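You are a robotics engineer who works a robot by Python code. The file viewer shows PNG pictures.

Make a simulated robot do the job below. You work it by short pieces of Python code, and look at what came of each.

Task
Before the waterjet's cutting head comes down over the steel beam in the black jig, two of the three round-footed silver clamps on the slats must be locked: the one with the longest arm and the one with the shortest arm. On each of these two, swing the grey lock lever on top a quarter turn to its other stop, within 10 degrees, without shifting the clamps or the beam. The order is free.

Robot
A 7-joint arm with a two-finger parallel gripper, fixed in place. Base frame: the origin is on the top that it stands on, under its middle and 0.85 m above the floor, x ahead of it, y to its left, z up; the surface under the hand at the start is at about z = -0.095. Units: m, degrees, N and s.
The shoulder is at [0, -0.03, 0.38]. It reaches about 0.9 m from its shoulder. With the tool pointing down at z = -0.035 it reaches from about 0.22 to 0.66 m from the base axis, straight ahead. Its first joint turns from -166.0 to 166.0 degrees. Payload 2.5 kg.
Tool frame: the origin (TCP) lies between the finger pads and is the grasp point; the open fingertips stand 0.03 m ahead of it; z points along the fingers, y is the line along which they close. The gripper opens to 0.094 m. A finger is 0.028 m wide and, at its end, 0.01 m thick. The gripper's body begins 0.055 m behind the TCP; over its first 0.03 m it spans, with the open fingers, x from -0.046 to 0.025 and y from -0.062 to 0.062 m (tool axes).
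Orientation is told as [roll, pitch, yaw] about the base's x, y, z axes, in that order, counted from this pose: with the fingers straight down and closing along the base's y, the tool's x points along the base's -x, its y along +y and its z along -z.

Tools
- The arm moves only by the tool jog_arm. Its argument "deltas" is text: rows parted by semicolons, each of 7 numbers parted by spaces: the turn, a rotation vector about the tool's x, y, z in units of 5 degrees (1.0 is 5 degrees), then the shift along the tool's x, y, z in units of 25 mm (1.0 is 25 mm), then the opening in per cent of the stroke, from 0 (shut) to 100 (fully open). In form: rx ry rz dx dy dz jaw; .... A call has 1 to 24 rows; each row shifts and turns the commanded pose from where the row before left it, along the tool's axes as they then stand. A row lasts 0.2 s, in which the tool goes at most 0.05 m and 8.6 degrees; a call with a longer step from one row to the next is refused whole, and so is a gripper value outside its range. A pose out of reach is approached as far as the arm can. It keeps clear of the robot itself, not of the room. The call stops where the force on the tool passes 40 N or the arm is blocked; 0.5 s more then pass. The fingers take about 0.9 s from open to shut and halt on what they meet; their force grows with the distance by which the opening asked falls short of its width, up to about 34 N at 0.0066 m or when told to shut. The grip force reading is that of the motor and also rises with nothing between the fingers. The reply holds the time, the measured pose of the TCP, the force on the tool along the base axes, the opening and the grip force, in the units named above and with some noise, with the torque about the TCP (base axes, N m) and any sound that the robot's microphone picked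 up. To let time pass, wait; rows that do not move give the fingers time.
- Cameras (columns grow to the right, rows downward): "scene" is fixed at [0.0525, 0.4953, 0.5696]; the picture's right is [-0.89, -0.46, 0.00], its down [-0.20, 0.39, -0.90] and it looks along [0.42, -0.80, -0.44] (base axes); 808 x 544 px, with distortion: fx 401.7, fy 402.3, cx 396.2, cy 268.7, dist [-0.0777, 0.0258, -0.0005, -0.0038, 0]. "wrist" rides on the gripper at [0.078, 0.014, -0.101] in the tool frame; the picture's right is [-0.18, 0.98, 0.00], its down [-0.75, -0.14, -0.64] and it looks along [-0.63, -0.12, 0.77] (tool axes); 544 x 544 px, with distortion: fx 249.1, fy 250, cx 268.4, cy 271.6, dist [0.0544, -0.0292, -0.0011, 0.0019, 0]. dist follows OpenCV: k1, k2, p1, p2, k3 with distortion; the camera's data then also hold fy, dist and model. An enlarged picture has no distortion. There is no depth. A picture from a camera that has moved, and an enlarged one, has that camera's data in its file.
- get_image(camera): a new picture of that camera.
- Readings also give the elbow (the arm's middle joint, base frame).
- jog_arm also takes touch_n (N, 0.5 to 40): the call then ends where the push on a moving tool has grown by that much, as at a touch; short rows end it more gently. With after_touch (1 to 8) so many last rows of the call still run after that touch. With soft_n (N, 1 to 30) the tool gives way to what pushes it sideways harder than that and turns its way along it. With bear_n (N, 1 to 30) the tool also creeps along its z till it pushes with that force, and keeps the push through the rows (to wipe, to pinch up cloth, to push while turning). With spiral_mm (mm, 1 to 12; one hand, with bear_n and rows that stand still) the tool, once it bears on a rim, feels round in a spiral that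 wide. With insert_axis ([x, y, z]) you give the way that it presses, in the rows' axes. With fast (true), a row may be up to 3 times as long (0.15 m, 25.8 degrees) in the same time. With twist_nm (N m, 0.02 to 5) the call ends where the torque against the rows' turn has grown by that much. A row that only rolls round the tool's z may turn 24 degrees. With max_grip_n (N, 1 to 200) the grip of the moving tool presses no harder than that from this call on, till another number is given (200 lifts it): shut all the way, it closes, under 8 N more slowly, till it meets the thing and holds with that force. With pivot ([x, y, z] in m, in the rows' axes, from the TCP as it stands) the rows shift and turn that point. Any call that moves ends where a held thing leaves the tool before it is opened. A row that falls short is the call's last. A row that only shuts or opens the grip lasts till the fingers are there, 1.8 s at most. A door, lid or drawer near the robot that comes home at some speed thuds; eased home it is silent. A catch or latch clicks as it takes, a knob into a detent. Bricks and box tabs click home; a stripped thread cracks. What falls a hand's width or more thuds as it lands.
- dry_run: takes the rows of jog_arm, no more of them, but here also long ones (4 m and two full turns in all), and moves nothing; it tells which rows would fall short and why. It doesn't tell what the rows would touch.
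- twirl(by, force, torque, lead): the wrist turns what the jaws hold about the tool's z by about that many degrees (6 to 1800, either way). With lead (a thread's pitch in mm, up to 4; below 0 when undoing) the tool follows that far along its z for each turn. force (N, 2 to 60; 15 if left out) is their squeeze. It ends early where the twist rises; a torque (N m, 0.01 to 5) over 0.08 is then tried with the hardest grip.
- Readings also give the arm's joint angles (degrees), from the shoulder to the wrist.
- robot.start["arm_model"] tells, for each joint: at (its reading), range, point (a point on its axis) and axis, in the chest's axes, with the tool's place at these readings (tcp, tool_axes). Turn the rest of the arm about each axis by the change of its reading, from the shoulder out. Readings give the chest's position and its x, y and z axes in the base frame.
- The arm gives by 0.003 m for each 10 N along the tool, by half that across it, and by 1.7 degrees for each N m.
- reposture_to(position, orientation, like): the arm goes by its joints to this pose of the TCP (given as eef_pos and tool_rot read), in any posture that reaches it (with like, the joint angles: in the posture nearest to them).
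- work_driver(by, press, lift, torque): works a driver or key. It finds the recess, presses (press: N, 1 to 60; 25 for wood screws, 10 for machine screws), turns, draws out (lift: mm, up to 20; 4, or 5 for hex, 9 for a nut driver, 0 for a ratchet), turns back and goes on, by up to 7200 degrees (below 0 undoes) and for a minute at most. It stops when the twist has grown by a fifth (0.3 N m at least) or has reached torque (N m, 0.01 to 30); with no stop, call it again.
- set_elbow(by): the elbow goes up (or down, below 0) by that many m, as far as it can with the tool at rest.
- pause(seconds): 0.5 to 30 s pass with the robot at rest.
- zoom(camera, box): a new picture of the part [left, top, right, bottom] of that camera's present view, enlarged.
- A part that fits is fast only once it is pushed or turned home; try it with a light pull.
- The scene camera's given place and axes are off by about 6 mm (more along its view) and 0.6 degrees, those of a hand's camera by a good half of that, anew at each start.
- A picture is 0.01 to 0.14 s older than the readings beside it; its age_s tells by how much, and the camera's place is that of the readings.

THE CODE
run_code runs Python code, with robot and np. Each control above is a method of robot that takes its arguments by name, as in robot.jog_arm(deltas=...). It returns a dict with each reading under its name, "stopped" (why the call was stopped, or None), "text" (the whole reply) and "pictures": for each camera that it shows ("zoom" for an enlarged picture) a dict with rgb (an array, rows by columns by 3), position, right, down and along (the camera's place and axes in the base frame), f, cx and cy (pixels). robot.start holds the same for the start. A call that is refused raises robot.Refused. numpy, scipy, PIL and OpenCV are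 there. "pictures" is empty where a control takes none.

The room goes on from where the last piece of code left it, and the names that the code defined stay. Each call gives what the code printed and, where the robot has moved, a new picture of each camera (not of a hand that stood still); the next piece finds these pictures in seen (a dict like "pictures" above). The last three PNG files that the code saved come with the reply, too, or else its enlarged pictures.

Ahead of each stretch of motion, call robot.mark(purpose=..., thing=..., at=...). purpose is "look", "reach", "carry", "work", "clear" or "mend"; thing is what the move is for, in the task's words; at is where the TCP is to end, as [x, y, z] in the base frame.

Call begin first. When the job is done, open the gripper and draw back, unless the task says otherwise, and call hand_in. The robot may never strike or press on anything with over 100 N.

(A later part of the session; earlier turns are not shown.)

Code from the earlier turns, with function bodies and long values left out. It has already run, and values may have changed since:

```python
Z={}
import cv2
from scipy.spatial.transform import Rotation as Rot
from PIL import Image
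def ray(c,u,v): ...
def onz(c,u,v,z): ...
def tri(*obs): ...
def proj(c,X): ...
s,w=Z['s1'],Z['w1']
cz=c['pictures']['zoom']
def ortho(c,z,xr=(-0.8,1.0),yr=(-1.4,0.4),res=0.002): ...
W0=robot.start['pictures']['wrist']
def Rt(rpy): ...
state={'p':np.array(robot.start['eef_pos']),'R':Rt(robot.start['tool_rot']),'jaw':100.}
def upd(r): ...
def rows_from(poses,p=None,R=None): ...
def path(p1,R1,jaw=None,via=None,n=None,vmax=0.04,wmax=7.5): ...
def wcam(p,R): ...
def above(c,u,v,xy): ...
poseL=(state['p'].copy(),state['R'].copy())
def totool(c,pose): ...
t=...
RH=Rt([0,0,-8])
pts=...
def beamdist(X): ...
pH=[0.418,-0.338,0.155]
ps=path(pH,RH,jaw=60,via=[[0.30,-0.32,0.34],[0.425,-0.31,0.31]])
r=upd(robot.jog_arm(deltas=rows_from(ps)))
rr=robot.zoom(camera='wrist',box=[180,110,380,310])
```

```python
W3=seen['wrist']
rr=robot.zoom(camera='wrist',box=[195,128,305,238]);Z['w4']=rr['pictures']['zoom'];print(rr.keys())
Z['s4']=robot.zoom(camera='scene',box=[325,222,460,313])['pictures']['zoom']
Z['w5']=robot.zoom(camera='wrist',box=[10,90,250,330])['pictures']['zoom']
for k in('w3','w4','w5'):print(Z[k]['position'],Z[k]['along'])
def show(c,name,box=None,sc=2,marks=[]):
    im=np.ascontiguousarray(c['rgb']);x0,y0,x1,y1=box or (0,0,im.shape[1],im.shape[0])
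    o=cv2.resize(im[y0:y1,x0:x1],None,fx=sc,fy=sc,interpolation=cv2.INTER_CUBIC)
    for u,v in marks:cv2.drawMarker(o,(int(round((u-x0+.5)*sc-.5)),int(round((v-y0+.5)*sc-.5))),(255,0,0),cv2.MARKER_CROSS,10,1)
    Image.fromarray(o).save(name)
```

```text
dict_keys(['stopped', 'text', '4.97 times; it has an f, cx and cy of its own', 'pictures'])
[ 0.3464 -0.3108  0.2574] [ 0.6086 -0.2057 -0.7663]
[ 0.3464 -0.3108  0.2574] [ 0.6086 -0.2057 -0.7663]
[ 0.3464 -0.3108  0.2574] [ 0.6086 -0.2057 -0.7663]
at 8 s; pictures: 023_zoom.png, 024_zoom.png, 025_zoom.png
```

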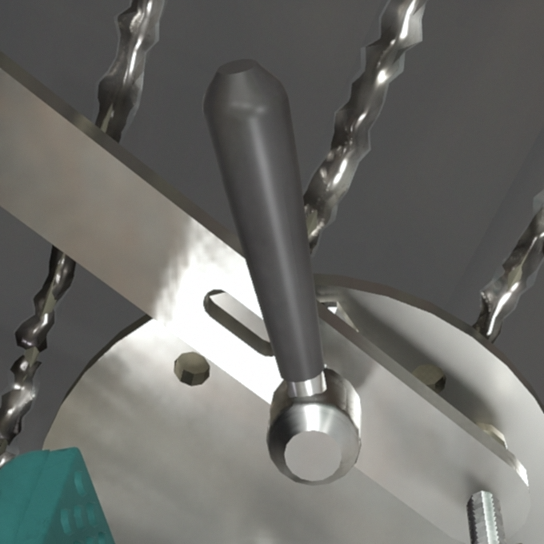

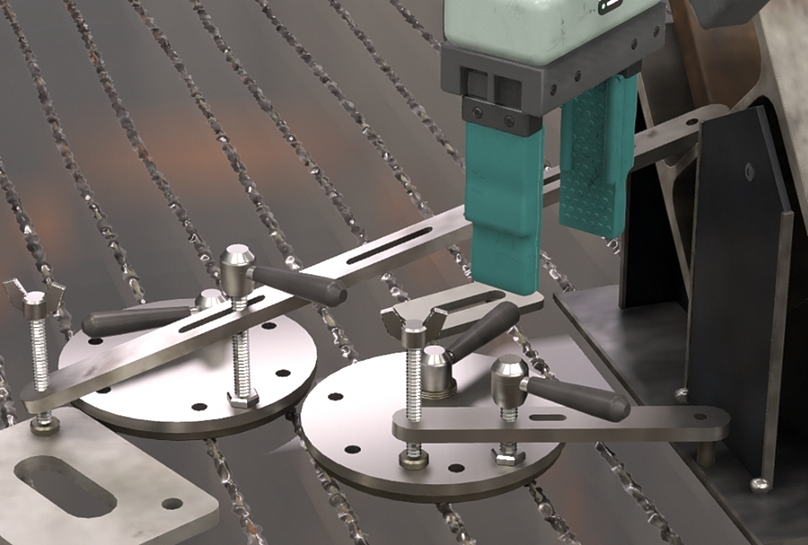

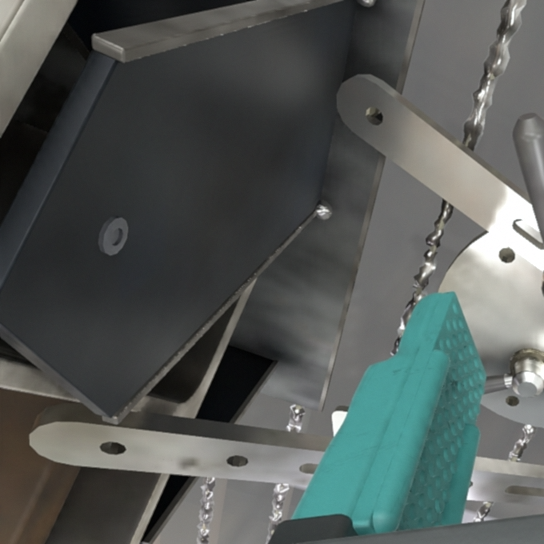

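```python
from scipy.optimize import least_squares
obs={
'Ahub':[('s2',570,311),('w3',213.5,299),('w4',312.5,456),('w1',313,216)],
'Atip':[('s2',681,364),('w4',237,66),('w1',320,82)],
'Alow':[('s2',494,302),('w3',171,411),('w1',236,297)],
'Awing':[('s2',473,275),('w3',317,405),('w1',373,302)],
'Aslot':[('s2',607,369),('w3',174,226),('w1',280,162)],
'Anose':[('s2',761,369),('w5',374,116)],
'Ah1':[('w3',147,251),('w1',242,173)],
'Ah2':[('s2',395,349),('w3',261,430),('w1',290,322)],
'Ah3':[('s2',412,402),('w3',328,355)],
'Ah4':[('w3',153,426),('w1',206,309)],
'Bh1':[('s2',343,325),('w3',265,484),('w1',282,367)],
'Bh2':[('s2',259,359),('w3',366,487)],
'Bh3':[('s2',329,278),('w1',226,412)],
'Bnose':[('s2',753,73),('w5',113,448)],
'Bn2':[('s2',689,99),('w5',237,461),('w1',57,323)],
'Bn3':[('s2',530,165),('w1',201,372)],
'bead':[('s4',682,394),('w5',324,212)],
'washer':[('s4',749,172),('w5',115,236)],
'Bhub':[('s2',297,201),('w1',358,461)],
'Btip':[('s2',398,247),('w1',372,374),('w3',342,503)],
}
Tc=np.array([0.078,0.014,-0.101]);Rs=Rt(robot.start['tool_rot']);Cax=Rs.T@np.array([W0['right'],W0['down'],W0['along']]).T
def campose(c):
    R=np.array([c['right'],c['down'],c['along']]).T@np.linalg.inv(Cax);R=Rot.from_matrix(R).as_matrix()
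    return c['position']-R@Tc,R
def fix(c,x,wrist=True):
    d=dict(c);B=campose(c)[1] if wrist else np.eye(3)
    D=Rot.from_rotvec(B@x[3:6]).as_matrix();d['position']=c['position']+B@x[:3]
    for k in('right','down','along'):d[k]=D@c[k]
    return d
# fingertip corners: (picture, pose picture, x, side, width, u, v)
fobs=[('fl','fl',.014,-1,.0944,302,118),('fl','fl',-.014,-1,.0944,402,337),('fr','fr',.014,1,.0944,135,120),('fr','fr',-.014,1,.0944,133,388),
('w3','w3',.014,-1,.0571,84,294),('w3','w3',-.014,-1,.0571,122,397),('w3','w3',.014,1,.0571,362,245),('s4','w3',-.014,-1,.0571,560,225),('s4','w3',.014,-1,.0571,619,240)]
def solve():
    names=list(obs);X0=np.array([tri(*[(Z[k],u,v) for k,u,v in obs[n]])[0] for n in names])
    keys={k for n in names for k,_,_ in obs[n]}|{f[0] for f in fobs}
    grp={k:tuple(Z[k]['position']) for k in keys if k[0]!='s'};G=sorted(set(grp.values()))
    def res(x,det=False):
        C={k:fix(Z[k],x[6:12],False) if k[0]=='s' else fix(Z[k],x[:6]) for k in keys}
        g=x[13:13+3*len(G)].reshape(-1,3);X=x[13+3*len(G):].reshape(-1,3);out=[];D={}
        for n,P in zip(names,X):
            for k,u,v in obs[n]:
                e=proj(C[k],P-(g[G.index(grp[k])] if k in grp else 0))-[u,v];out+=list(e/1.5);D[n,k]=e
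        for k,pk,xx,sg,wd,u,v in fobs:
            p,R=campose(Z[pk]);e=proj(C[k],p+R@[xx,sg*(wd/2+x[12]),0.03])-[u,v];out+=list(e/3);D['f',k,xx,sg]=e
        out+=list(x[:3]/0.003)+list(x[3:6]/0.006)+list(x[6:9]/0.007)+list(x[9:12]/0.011)+[x[12]/0.002]+list(g.ravel()/0.0006)
        return (D,dict(zip(names,X))) if det else np.array(out)
    so=least_squares(res,np.r_[np.zeros(13+3*len(G)),X0.ravel()],x_scale=0.001,loss='soft_l1')
    return so.x,*res(so.x,True)
xs,D,P=solve();print(xs[:22])
for k,e in D.items():
    if np.abs(e).max()>2:print(k,e)
for k,v in P.items():print(k,v)
for k in 'AB':
    d=P[k+'tip']-P[k+'hub'];print(k,np.degrees(np.arctan2(d[1],d[0])),np.linalg.norm(d[:2]),d[2])
print(campose(Z['w3'])[0],state['p'])
```

```text
[-0.0006  0.0028  0.0011  0.0039 -0.0053 -0.0001 -0.0038 -0.0002  0.0012
  0.0083  0.0028 -0.005   0.0007  0.      0.      0.      0.0003 -0.
  0.0002  0.0002  0.0001 -0.    ]
('Ahub', 'w1') [-1.6534  3.6442]
('Atip', 's2') [4.9714 0.599 ]
('Atip', 'w1') [ 2.0015 -0.8587]
('Btip', 's2') [-1.6836 -3.1106]
('Btip', 'w3') [-0.5355 -2.1546]
('f', 'fl', 0.014, -1) [-2.415  -1.4606]
('f', 'fr', -0.014, 1) [-0.9229 -7.2433]
('f', 's4', -0.014, -1) [-2.0992 -1.6026]
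('f', 's4', 0.014, -1) [-6.0636 -0.3619]
Ahub [ 0.4455 -0.3507  0.0637]
Atip [ 0.3852 -0.3404  0.0573]
Alow [ 0.5045 -0.3924  0.0332]
Awing [ 0.482  -0.3281  0.0832]
Aslot [ 0.4311 -0.3606  0.0325]
Anose [ 0.3722 -0.3979  0.0291]
Ah1 [ 0.4452 -0.3796  0.0099]
Ah2 [ 0.5438 -0.3654  0.0113]
Ah3 [ 0.5126 -0.3254  0.0119]
Ah4 [ 0.5251 -0.4119  0.0115]
Bh1 [ 0.5774 -0.374   0.0117]
Bh2 [ 0.5955 -0.3268  0.012 ]
Bh3 [ 0.6088 -0.4134  0.0115]
Bnose [ 0.4123 -0.4751  0.1375]
Bn2 [ 0.4369 -0.4593  0.1251]
Bn3 [ 0.4956 -0.4105  0.0994]
bead [ 0.4008 -0.4482  0.0085]
washer [ 0.3618 -0.4126  0.1467]
Bhub [ 0.5796 -0.3408  0.092 ]
Btip [ 0.522  -0.3305  0.0882]
A 170.3033020913674 0.06115962849390386 -0.006412375680209442
B 169.86736188434773 0.058598044133117325 -0.0038087310178565176
[ 0.4216 -0.3357  0.1564] [ 0.4203 -0.3354  0.1567]
at 8 s; pictures: none, as the robot has not moved
```

```python
F=lambda c,wr=True:fix(c,xs[:6] if wr else xs[6:12],wr)
def onx(c,u,v,x):
    t=totool(F(c),campose(c));p,d=ray(t,u,v);return p+d*(x-p[0])/d[0]
for uv in[(135,120),(230,104),(340,245),(420,248),(543,405)]:print('finger',onx(Z['fr'],*uv,0.013))
for uv in[(470,308),(540,485),(440,510)]:print('finger3',onx(Z['w3'],*uv,0.013))
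for x in(0.018,0.025):
  for uv in[(52,408),(77,350),(427,298),(470,368),(40,430),(492,400),(0,510),(544,500)]:print('body',x,onx(W3,*uv,x))
w3=F(Z['w3']);s2f=F(Z['s2'],False);s4f=F(Z['s4'],False);w5=F(Z['w5']);w4=F(Z['w4'])
print('wing tips',tri((w3,294,392),(s2f,499,263)),tri((w3,344,437),(s2f,448,263)))
print('plate top corner',tri((w5,125,50),(s4f,783,213)),'apex',tri((w5,112,420),(s4f,760,107)))
print('B wing',[onz(s2f,95,247,z) for z in(0.07,0.08,0.09)],'jack foot',onz(s2f,104,378,0.012))
print('lever dia',np.linalg.norm(onz(w4,204,112,.056)-onz(w4,289,98,.056)),np.linalg.norm(onz(w4,280,376,.056)-onz(w4,324,368,.056)),'fat',onz(w4,246,105,.056),'neck',onz(w4,305,384,.056))
```

```text
finger [0.013  0.0483 0.0324]
finger [0.013  0.0568 0.0323]
finger [0.013  0.0576 0.0054]
finger [0.013  0.0627 0.0032]
finger [ 0.013   0.0626 -0.0179]
finger3 [0.013  0.0439 0.0024]
finger3 [ 0.013   0.0418 -0.0399]
finger3 [ 0.013   0.0293 -0.0419]
body 0.018 [ 0.018 -0.053 -0.072]
body 0.018 [ 0.018  -0.0571 -0.0541]
body 0.018 [ 0.018   0.0511 -0.05  ]
body 0.018 [ 0.018   0.0504 -0.0708]
body 0.018 [ 0.018  -0.0526 -0.0773]
body 0.018 [ 0.018   0.0506 -0.0776]
body 0.018 [ 0.018  -0.0519 -0.0936]
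body 0.018 [ 0.018   0.0496 -0.0936]
body 0.025 [ 0.025  -0.0447 -0.0752]
body 0.025 [ 0.025  -0.0484 -0.0595]
body 0.025 [ 0.025   0.0471 -0.0559]
body 0.025 [ 0.025   0.0464 -0.0742]
body 0.025 [ 0.025  -0.0444 -0.0799]
body 0.025 [ 0.025   0.0466 -0.0802]
body 0.025 [ 0.025  -0.0439 -0.0944]
body 0.025 [ 0.025   0.0457 -0.0943]
wing tips (array([ 0.4713, -0.3332,  0.0888]), [0.0008, 0.0008]) (array([ 0.492 , -0.3229,  0.0894]), [0.0002, 0.0002])
plate top corner (array([ 0.3371, -0.3876,  0.1426]), [0.0, 0.0]) apex (array([ 0.3758, -0.4245,  0.1713]), [0.0122, 0.0122])
B wing [array([ 0.6616, -0.2952,  0.07  ]), array([ 0.6494, -0.2795,  0.08  ]), array([ 0.6371, -0.2637,  0.09  ])] jack foot [ 0.6499 -0.2787  0.012 ]
lever dia 0.013060011645088415 0.007798817135498294 fat [ 0.3906 -0.3414  0.056 ] neck [ 0.4358 -0.3489  0.056 ]
at 8 s; pictures: none, as the robot has not moved
```

```python
hubA=np.array([0.4455,-0.3507]);angA=170.4;rA=0.053
def onarc(h,a,r_,z):return np.array([h[0]+r_*np.cos(np.radians(a)),h[1]+r_*np.sin(np.radians(a)),z])
gA=onarc(hubA,angA,rA,0.075)
state['p']=(state['p']+campose(Z['w3'])[0])/2
robot.mark(purpose='reach',thing='grey lock lever on top of the clamp with the shortest arm',at=gA.tolist())
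ps=path(gA,Rt([0,0,angA-180]),jaw=32,via=[gA+[0.002,0,0.05]],vmax=0.02)
r=upd(robot.jog_arm(deltas=rows_from(ps)));state['jaw']=32;print(gA,r['text'])
Z['w6']=robot.zoom(camera='wrist',box=[175,175,375,375])['pictures']['zoom']
Z['s6']=robot.zoom(camera='scene',box=[345,230,480,321])['pictures']['zoom']
print(campose(Z['w6'])[0],proj(F(Z['w6']),P['Ahub']),proj(F(Z['w6']),P['Atip']))
```

```text
[ 0.3932 -0.3419  0.075 ] clock: 10.3
eef_pos: [0.392, -0.3408, 0.075]
tool_rot: [0.0, -0.1, -9.5]
contact_force: [-0.6, 0.0, -0.8]
torque: [-0.03, 0.0, 0.01]
width: 0.029
finger_force: 0.2
joint angles: [38.3, 56.0, -0.4, 97.7, 0.9, 26.1, -29.9]
elbow: [0.2525, -0.2296, 0.5538]
joints allow a turn about the tool's z of: [250.0, -190.0]
chest position: [-0.0009, -0.0008, 0.3801]
chest axes: [[1.0, 0.0, 0.0], [0.0, 1.0, 0.0], [0.0, 0.0, 1.0]]
[ 0.3935 -0.3417  0.0738] [284.2342 378.6322] [236.396  154.4694]
at 10 s; pictures: scene, wrist, 027_zoom.png, 028_zoom.png
```

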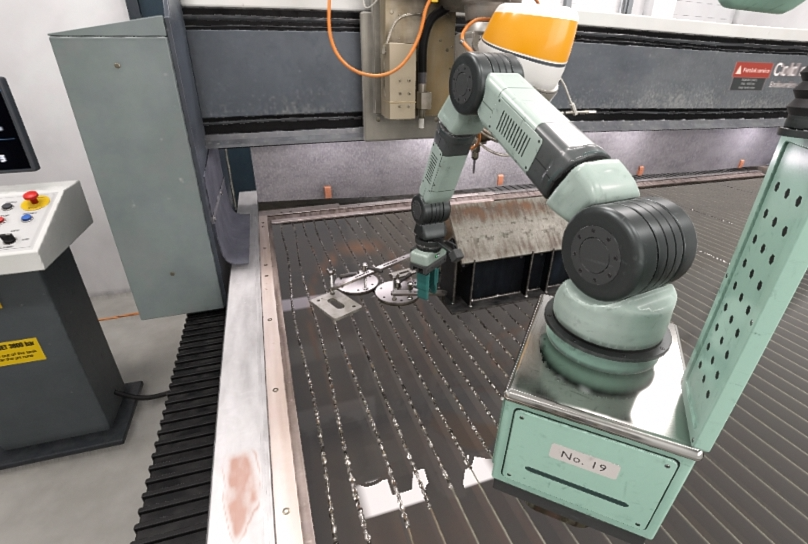

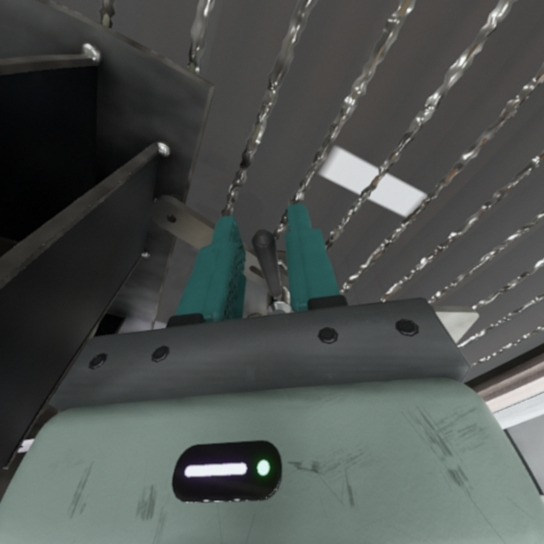

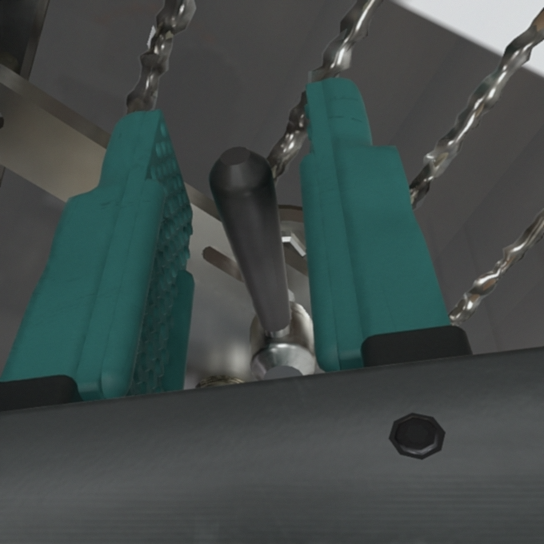

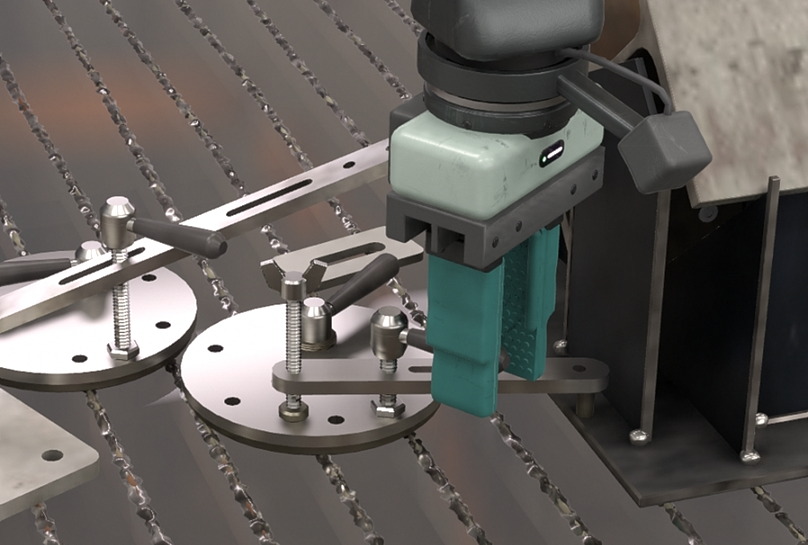

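```python
eA=onarc(hubA,angA-90,rA,0.074)
robot.mark(purpose='work',thing='grey lock lever on top of the clamp with the shortest arm',at=eA.tolist())
r=upd(robot.jog_arm(deltas='0 0 0 0 0 0 0',max_grip_n=8));state['jaw']=0;print(r['text'])
r=upd(robot.jog_arm(deltas='; '.join(['0 0 0.4 0 0 0 0']*4),pivot=[-0.0528,0,0],touch_n=6));print(r['text'])
Z['w7']=robot.zoom(camera='wrist',box=[175,175,375,375])['pictures']['zoom']
Z['s7']=robot.zoom(camera='scene',box=[345,230,480,321])['pictures']['zoom']
print(campose(Z['w7'])[0],proj(F(Z['w7']),P['Ahub']),proj(F(Z['w7']),P['Aslot']))
```

```text
clock: 11.9
eef_pos: [0.392, -0.3408, 0.0749]
tool_rot: [0.0, -0.1, -9.5]
contact_force: [-0.4, 0.1, 0.0]
mean force: [0.02, 0.04, 0.04]
torque: [0.01, 0.0, 0.0]
width: 0.0128
finger_force: 6.0
joint angles: [38.3, 56.1, -0.4, 97.7, 0.9, 26.1, -29.9]
elbow: [0.2525, -0.2296, 0.5538]
joints allow a turn about the tool's z of: [250.0, -190.0]
chest position: [-0.0009, -0.0008, 0.3801]
chest axes: [[1.0, 0.0, 0.0], [0.0, 1.0, 0.0], [0.0, 0.0, 1.0]]
clock: 13.1
eef_pos: [0.3932, -0.3344, 0.0744]
tool_rot: [-0.2, -0.2, -17.5]
contact_force: [2.0, -1.4, -0.1]
torque: [0.0, -0.05, 0.02]
width: 0.0128
finger_force: 6.2
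joint angles: [36.2, 55.8, -2.2, 98.6, 4.1, 25.4, -23.6]
elbow: [0.2608, -0.2244, 0.5565]
joints allow a turn about the tool's z of: [240.0, -200.0]
chest position: [-0.0009, -0.0008, 0.3801]
chest axes: [[1.0, 0.0, 0.0], [0.0, 1.0, 0.0], [0.0, 0.0, 1.0]]
[ 0.395  -0.3335  0.0736] [281.6355 381.1016] [222.7926 273.0433]
at 13 s; pictures: scene, wrist, 032_zoom.png, 033_zoom.png
```

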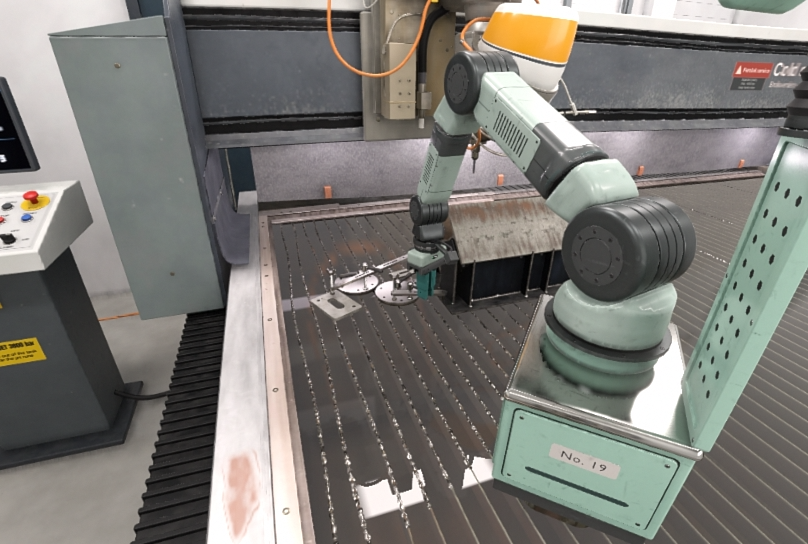

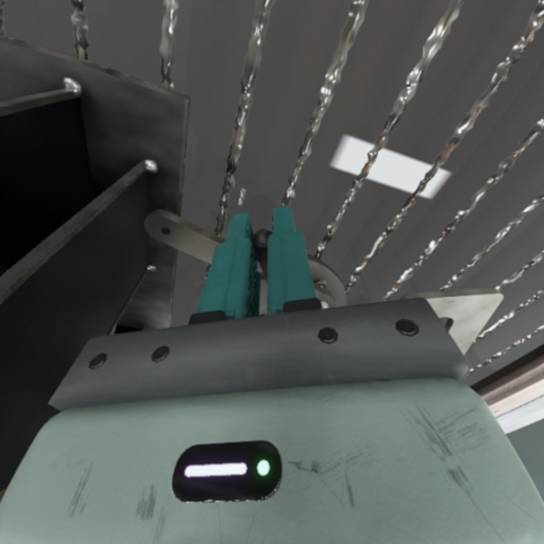

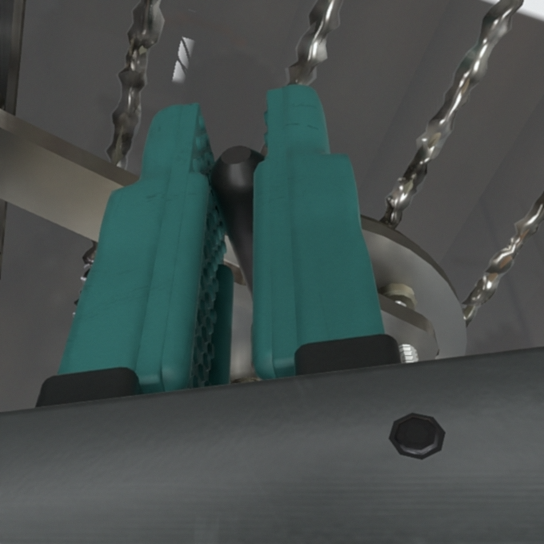

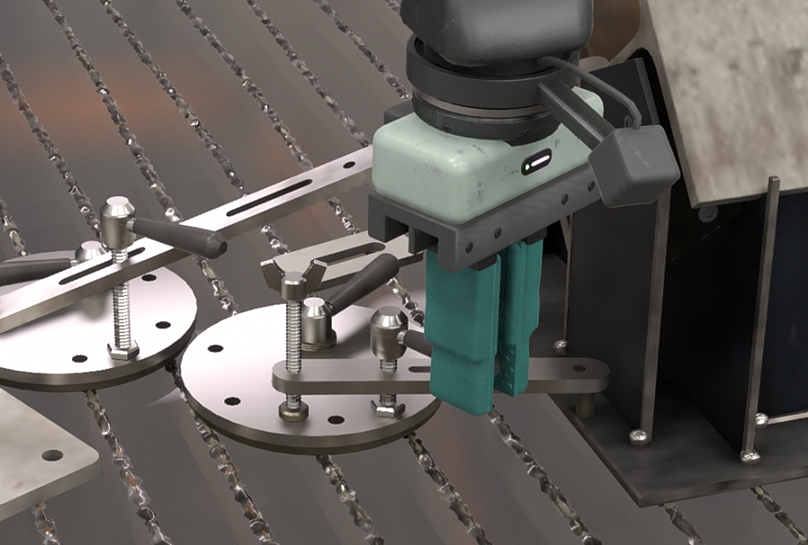

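```python
st=[3]+[5]*14+[4,3,2]
r=upd(robot.jog_arm(deltas='; '.join('0 0 %.2f 0 0 0 0'%(a_/5) for a_ in st),pivot=[-0.0528,0,0],touch_n=7));print(sum(st),r['stopped'],r['text'])
Z['w8']=robot.zoom(camera='wrist',box=[150,150,400,400])['pictures']['zoom']
Z['s8']=robot.zoom(camera='scene',box=[345,230,480,321])['pictures']['zoom']
print(campose(Z['w8'])[0],eA)
```

```text
82 None clock: 17.1
eef_pos: [0.4512, -0.2982, 0.075]
tool_rot: [0.1, 0.1, -99.4]
contact_force: [-1.2, 1.9, -0.8]
torque: [0.04, 0.0, -0.02]
width: 0.0128
finger_force: 6.1
joint angles: [16.4, 60.5, -21.2, 91.5, 34.0, 34.5, 43.1]
elbow: [0.3177, -0.1401, 0.5309]
joints allow a turn about the tool's z of: [150.0, -290.0]
chest position: [-0.0009, -0.0008, 0.3801]
chest axes: [[1.0, 0.0, 0.0], [0.0, 1.0, 0.0], [0.0, 0.0, 1.0]]
[ 0.4526 -0.2983  0.074 ] [ 0.4543 -0.2984  0.074 ]
at 17 s; pictures: scene, wrist, 036_zoom.png, 037_zoom.png
```

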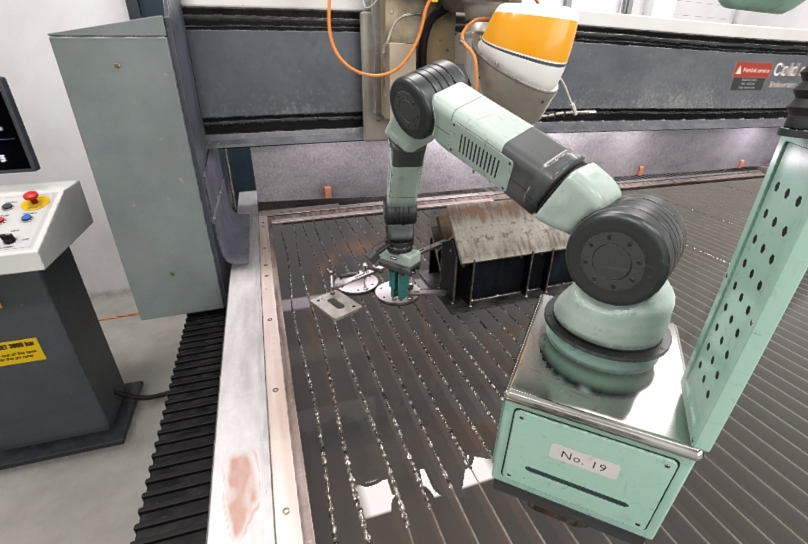

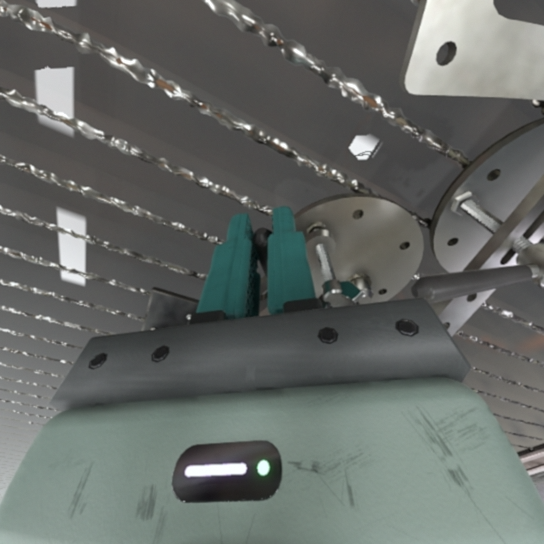

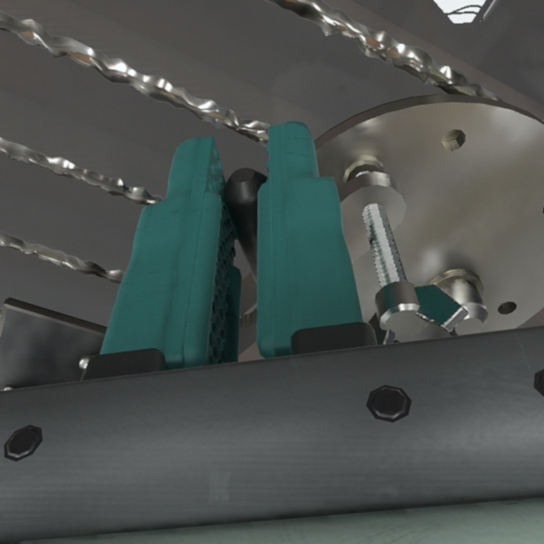

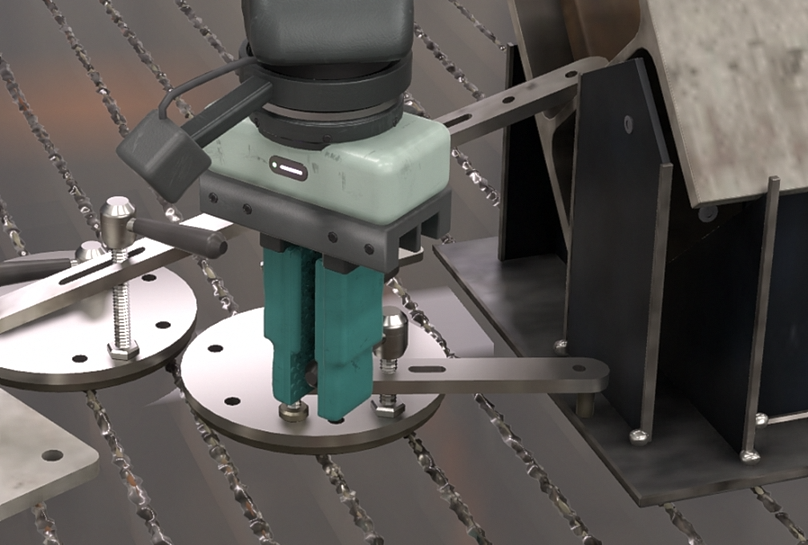

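```python
W8=seen['wrist']
Z['w9']=robot.zoom(camera='wrist',box=[384,170,544,330])['pictures']['zoom']
r=upd(robot.jog_arm(deltas='; '.join(['0 0 0.16 0 0 0 0']*5),pivot=[-0.0528,0,0],touch_n=3));print(r['stopped'],r['text'])
Z['s9']=robot.zoom(camera='scene',box=[345,230,480,321])['pictures']['zoom']
print(campose(r['pictures']['wrist'])[0])
```

```text
stopped in row 5: the force on the tool changed by as much as was asked; the commanded pose now lies on the row's line, as far along as the tool got clock: 18.6
eef_pos: [0.4545, -0.3, 0.0751]
tool_rot: [-0.3, 0.2, -102.5]
contact_force: [-0.6, 0.2, -0.1]
torque: [0.02, 0.06, -0.02]
width: 0.0128
finger_force: 6.6
joint angles: [15.8, 61.0, -22.1, 90.9, 34.8, 35.3, 46.0]
elbow: [0.3217, -0.1332, 0.5267]
joints allow a turn about the tool's z of: [150.0, -290.0]
chest position: [-0.0009, -0.0008, 0.3801]
chest axes: [[1.0, 0.0, 0.0], [0.0, 1.0, 0.0], [0.0, 0.0, 1.0]]
stopped in row 5: the force on the tool changed by as much as was asked; the commanded pose now lies on the row's line, as far along as the tool got
Traceback (most recent call last):
  File "code18", line 6, in <module>
    print(campose(r['pictures']['wrist'])[0])
                  ~~~~~~~~~~~~~^^^^^^^^^
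KeyError: 'wrist'
at 19 s; pictures: scene, wrist, 039_zoom.png, 041_zoom.png
```

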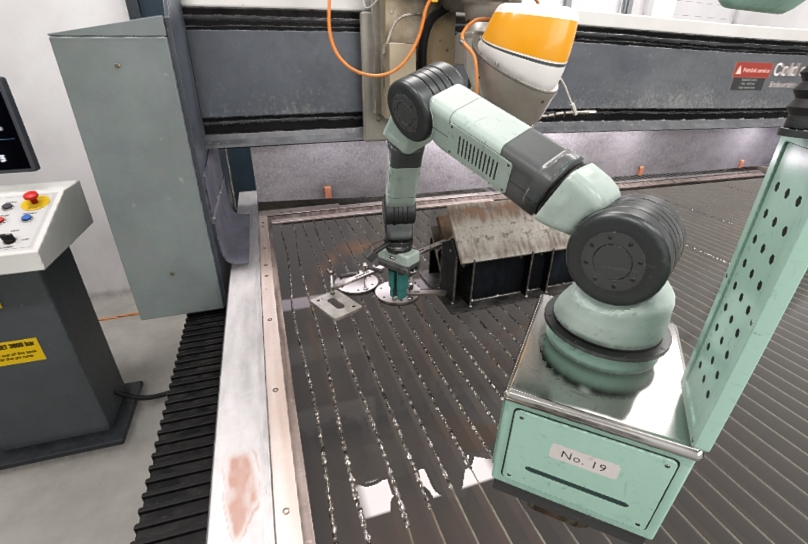

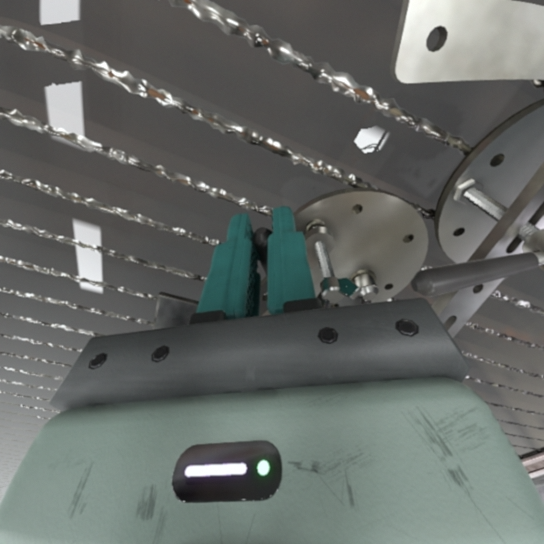

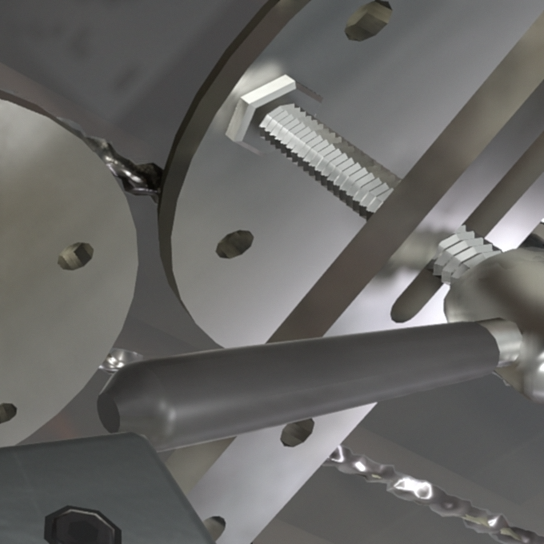

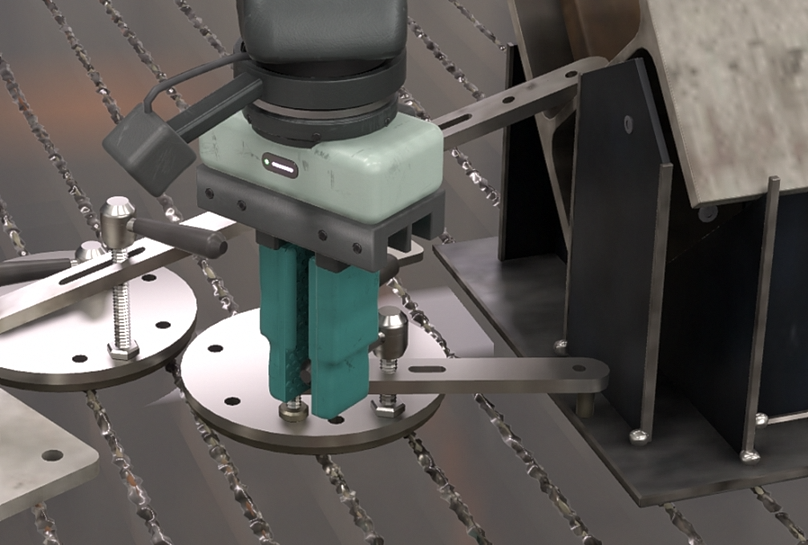

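```python
w9=F(Z['w9'])
for n,uv in[('Btip',(109,411)),('Bh1',(235,244)),('Bh2',(369,20)),('Ah2',(75,256))]:print(n,proj(w9,P[n]),uv)
print(tri((w9,109,411),(F(Z['w3']),342,503),(F(Z['w1']),372,374)))
hubB=P['Bhub'][:2].copy();angB=170.2;rB=0.052
hB=onarc(hubB,angB,rB,0.15)
up=state['p']+[0,0,0.06]
robot.mark(purpose='clear',thing='grey lock lever on top of the clamp with the shortest arm',at=up.tolist())
r=upd(robot.jog_arm(deltas='0 0 0 0 0 0 22; 0 0 0 0 0 -0.3 22; 0 0 0 0 0 -0.6 22; 0 0 0 0 0 -0.8 22; 0 0 0 0 0 -0.7 22'));state['jaw']=22;print(r['stopped'],r['eef_pos'],r['width'],r['contact_force'])
assert r['stopped'] is None
robot.mark(purpose='reach',thing='grey lock lever on top of the clamp with the longest arm',at=hB.tolist())
ps=path(hB,Rt([0,0,angB-180]),jaw=40,via=[state['p']+[0.02,-0.008,0.03]],wmax=8.2)
r=upd(robot.jog_arm(deltas=rows_from(ps)));state['jaw']=40;print(r['text'])
Z['w10']=robot.zoom(camera='wrist',box=[185,140,345,300])['pictures']['zoom']
Z['s10']=robot.zoom(camera='scene',box=[315,230,450,321])['pictures']['zoom']
print(campose(Z['w10'])[0],proj(F(Z['w10']),P['Bhub']),proj(F(Z['w10']),P['Btip']))
```

```text
Btip [140.3232 416.193 ] (109, 411)
Bh1 [241.5752 244.3395] (235, 244)
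Bh2 [375.5067  17.0485] (369, 20)
Ah2 [ 81.0913 255.7657] (75, 256)
(array([ 0.5201, -0.3302,  0.0886]), [0.0025, 0.0017, 0.0009])
None [0.4522, -0.3014, 0.1348] 0.0207 [-0.3, 0.7, -0.4]
clock: 23.4
eef_pos: [0.5286, -0.3309, 0.1485]
tool_rot: [0.5, 0.1, -10.1]
contact_force: [0.0, 0.0, 0.3]
torque: [0.02, -0.01, 0.03]
width: 0.0361
finger_force: 0.1
joint angles: [27.3, 60.1, -4.8, 69.3, 5.8, 51.2, -23.2]
elbow: [0.298, -0.1871, 0.5306]
joints allow a turn about the tool's z of: [220.0, -180.0]
chest position: [-0.0009, -0.0008, 0.3801]
chest axes: [[1.0, 0.0, 0.0], [0.0, 1.0, 0.0], [0.0, 0.0, 1.0]]
[ 0.5305 -0.3311  0.149 ] [308.7123 431.1785] [259.2946 193.7497]
at 23 s; pictures: scene, wrist, 045_zoom.png, 046_zoom.png
```

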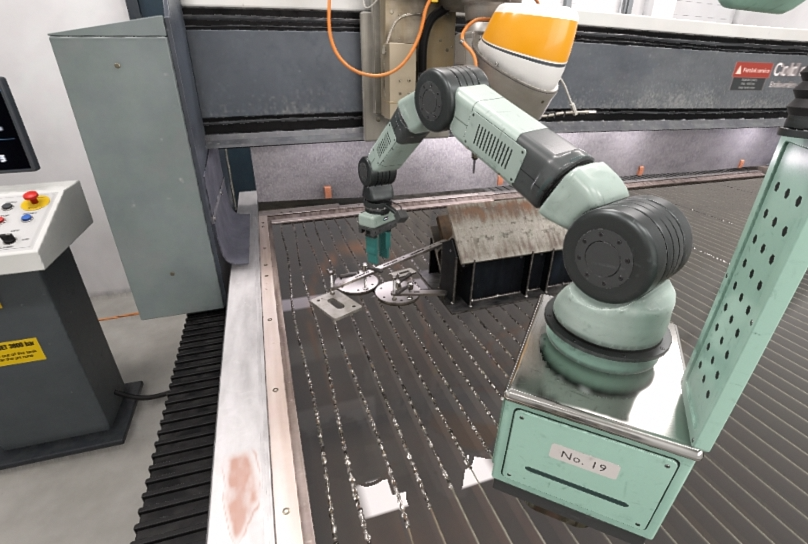

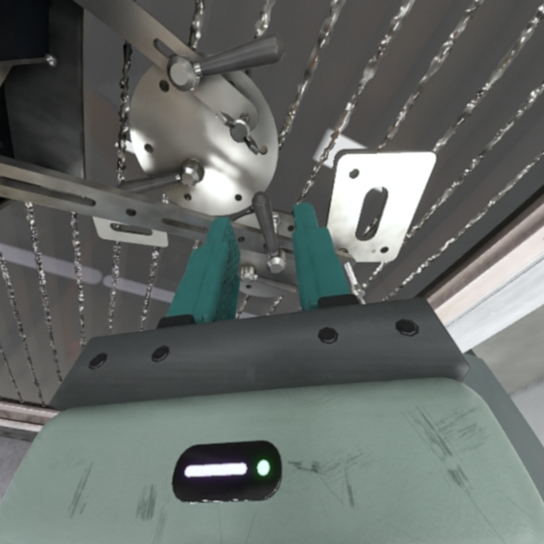

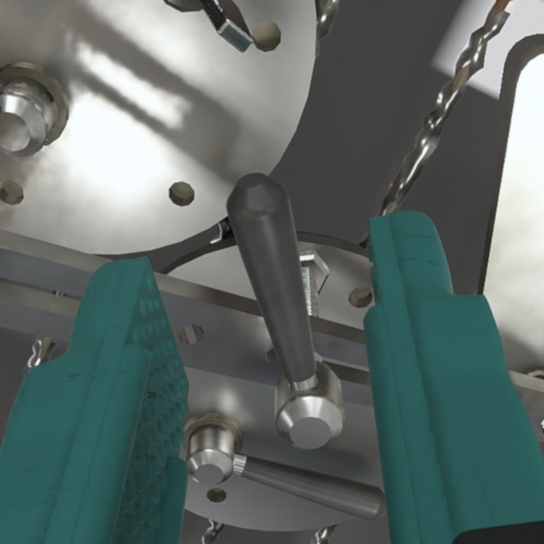

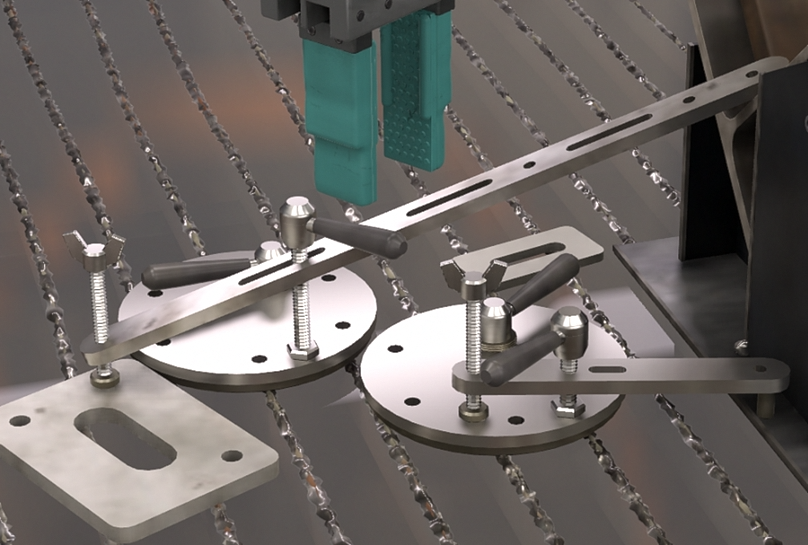

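```python
W10=seen['wrist']
Z['w11']=robot.zoom(camera='wrist',box=[130,0,300,170])['pictures']['zoom']
obs['Bhub']+=[('w10',310,433)]
obs['Btip']=[('s2',402,248),('w10',252,180),('w9',109,411)]
obs['Ah2']+=[('w10',181,193),('w9',75,256)]
obs['Ah3']+=[('w10',266,36)]
obs['Bh2']+=[('w10',361,297),('w9',369,20)]
obs['Bh1']+=[('w9',235,244)]
obs['Ah4']+=[('w10',11,192)]
xs,D,P=solve();print(xs[:28])
for k,e in D.items():
    if np.abs(e).max()>2.5:print(k,e)
for k in 'AB':
    d=P[k+'tip']-P[k+'hub'];print(k,P[k+'hub'],P[k+'tip'],np.degrees(np.arctan2(d[1],d[0])),np.linalg.norm(d[:2]),d[2])
d=onz(F(W10),282,48,0.057)-onz(F(W10),179,73,0.064);print('A now',np.degrees(np.arctan2(d[1],d[0])),onz(F(W10),179,73,0.064))
print('B in this view',onz(F(Z['w10']),310,433,P['Bhub'][2]),onz(F(Z['w10']),252,180,P['Btip'][2]))
```

```text
[-0.0003  0.0027  0.0001  0.0021 -0.0036  0.0003 -0.0041  0.0007  0.0001
  0.0068  0.0027 -0.0051  0.001  -0.      0.      0.      0.0005 -0.0002
  0.0003  0.0003  0.0002 -0.     -0.0003  0.     -0.0002  0.0001  0.0001
  0.0001]
('Ahub', 'w1') [-1.7582  3.7508]
('Atip', 's2') [4.7985 0.5684]
('f', 'fr', -0.014, 1) [-0.9186 -8.8099]
('f', 's4', 0.014, -1) [-6.3658 -0.4895]
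A [ 0.4453 -0.3505  0.064 ] [ 0.3849 -0.3401  0.0575] 170.28495878445224 0.06125585289107123 -0.006483306421300503
B [ 0.5796 -0.3406  0.0923] [ 0.5192 -0.331   0.0863] 170.98370795335444 0.06114530011928063 -0.006071724030367084
A now 79.5440613860802 [ 0.4458 -0.3516  0.064 ]
B in this view [ 0.5801 -0.3406  0.0923] [ 0.5194 -0.3311  0.0863]
at 23 s; pictures: 048_zoom.png
```

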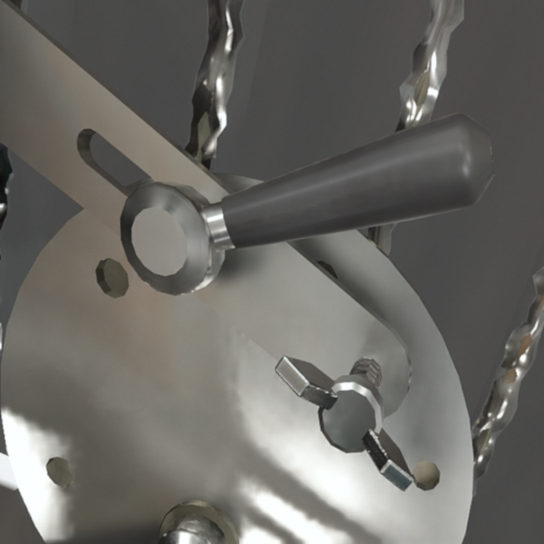

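```python
hubB=np.array([0.580,-0.3406]);angB=171.0;rB=0.0545
gB=onarc(hubB,angB,rB,0.106)
state['p']=campose(Z['w10'])[0];state['R']=Rt([0.2,0,-9.9])
robot.mark(purpose='reach',thing='grey lock lever on top of the clamp with the longest arm',at=gB.tolist())
ps=path(gB,Rt([0,0,angB-180]),jaw=25,vmax=0.015);ps=[(q,Q,25) for q,Q,j in ps]
r=upd(robot.jog_arm(deltas=rows_from(ps)));state['jaw']=25;print(gB,r['text'])
print(robot.dry_run(deltas=rows_from([(onarc(hubB,angB-a_,rB,0.106),Rt([0,0,angB-180-a_]),25) for a_ in range(5,96,5)]))['text'])
Z['w12']=robot.zoom(camera='wrist',box=[175,175,375,375])['pictures']['zoom']
Z['s12']=robot.zoom(camera='scene',box=[315,230,450,321])['pictures']['zoom']
p_,R_=campose(Z['w12']);print(p_,R_.T@(P['Bhub']-p_),R_.T@(P['Btip']-p_),proj(F(Z['w12']),P['Bhub']),proj(F(Z['w12']),P['Btip']))
```

```text
[ 0.5262 -0.3321  0.106 ] clock: 24.7
eef_pos: [0.5245, -0.3317, 0.1062]
tool_rot: [0.1, -0.1, -9.5]
contact_force: [0.2, 0.3, 0.2]
torque: [0.03, 0.01, -0.02]
width: 0.0247
finger_force: 0.0
joint angles: [27.6, 63.8, -4.4, 69.7, 5.7, 46.6, -24.0]
elbow: [0.3035, -0.1914, 0.5071]
joints allow a turn about the tool's z of: [220.0, -180.0]
chest position: [-0.0009, -0.0008, 0.3801]
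chest axes: [[1.0, 0.0, 0.0], [0.0, 1.0, 0.0], [0.0, 0.0, 1.0]]
every row is in reach
[ 0.5253 -0.3308  0.1078] [-0.0551 -0.0009  0.0155] [ 0.006  -0.0013  0.0216] [283.2332 367.435 ] [233.7653 152.0693]
at 25 s; pictures: scene, wrist, 051_zoom.png, 052_zoom.png
```

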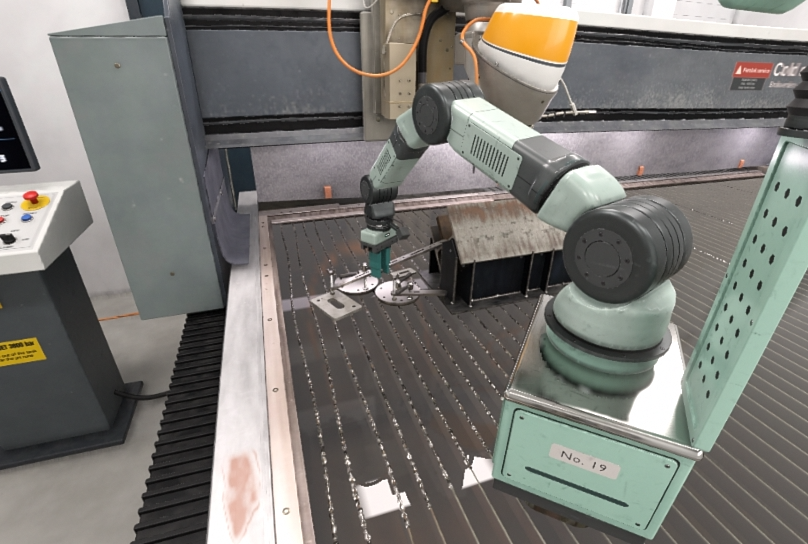

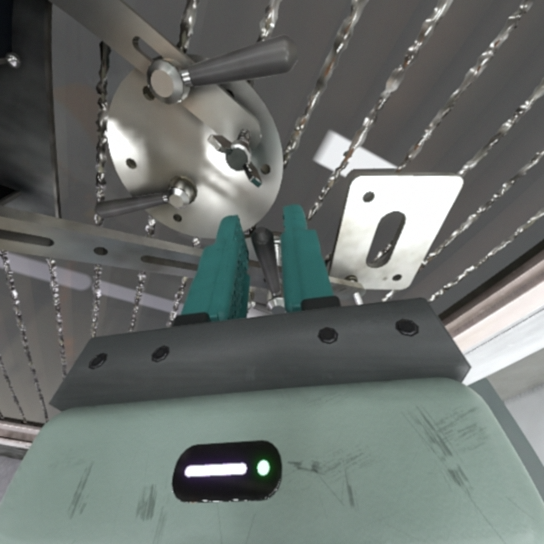

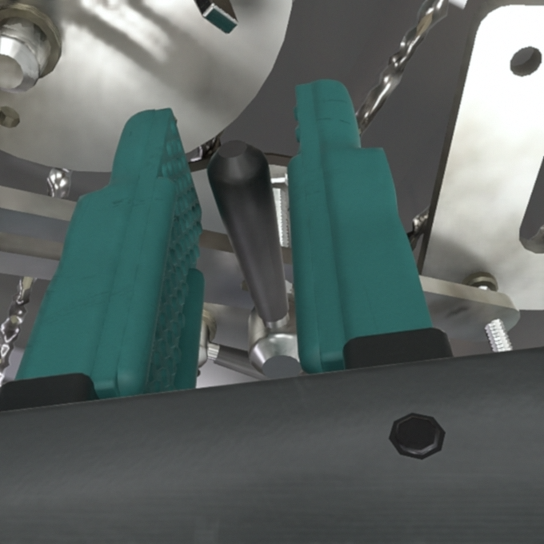

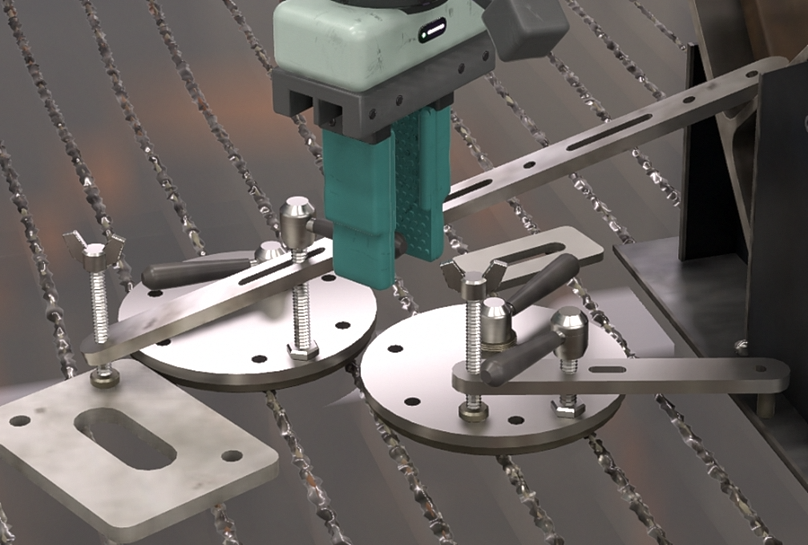

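```python
eB=onarc(hubB,angB-90,0.055,0.106)
robot.mark(purpose='work',thing='grey lock lever on top of the clamp with the longest arm',at=eB.tolist())
r=upd(robot.jog_arm(deltas='0 0 0 0 -0.035 0 18; 0 0 0 0 0 0 0',max_grip_n=8));state['jaw']=0;print(r['width'],r['finger_force'],r['contact_force'])
assert 0.009<r['width']<0.016
st=[1.5,2,2.5,4]+[5]*14+[4,3,2]
r=upd(robot.jog_arm(deltas='; '.join('0 0 %.2f 0 0 0 0'%(a_/5) for a_ in st),pivot=[-0.0552,0,0],touch_n=6));print(sum(st),r['stopped'],r['text'])
Z['w13']=robot.zoom(camera='wrist',box=[150,150,400,400])['pictures']['zoom']
Z['s13']=robot.zoom(camera='scene',box=[315,230,450,321])['pictures']['zoom']
print(campose(Z['w13'])[0],eB)
```

```text
0.0127 9.4 [-1.3, 0.5, 0.4]
89.0 None clock: 30.6
eef_pos: [0.5855, -0.288, 0.1067]
tool_rot: [0.0, -0.1, -98.5]
contact_force: [1.0, -4.1, 0.3]
torque: [-0.07, 0.03, -0.02]
width: 0.0127
finger_force: 9.7
joint angles: [13.2, 71.8, -24.0, 56.3, 27.4, 56.6, 61.5]
elbow: [0.3459, -0.1266, 0.4642]
joints allow a turn about the tool's z of: [120.0, -270.0]
chest position: [-0.0009, -0.0008, 0.3801]
chest axes: [[1.0, 0.0, 0.0], [0.0, 1.0, 0.0], [0.0, 0.0, 1.0]]
[ 0.5863 -0.2886  0.1072] [ 0.5886 -0.2863  0.106 ]
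at 31 s; pictures: scene, wrist, 056_zoom.png, 057_zoom.png
```

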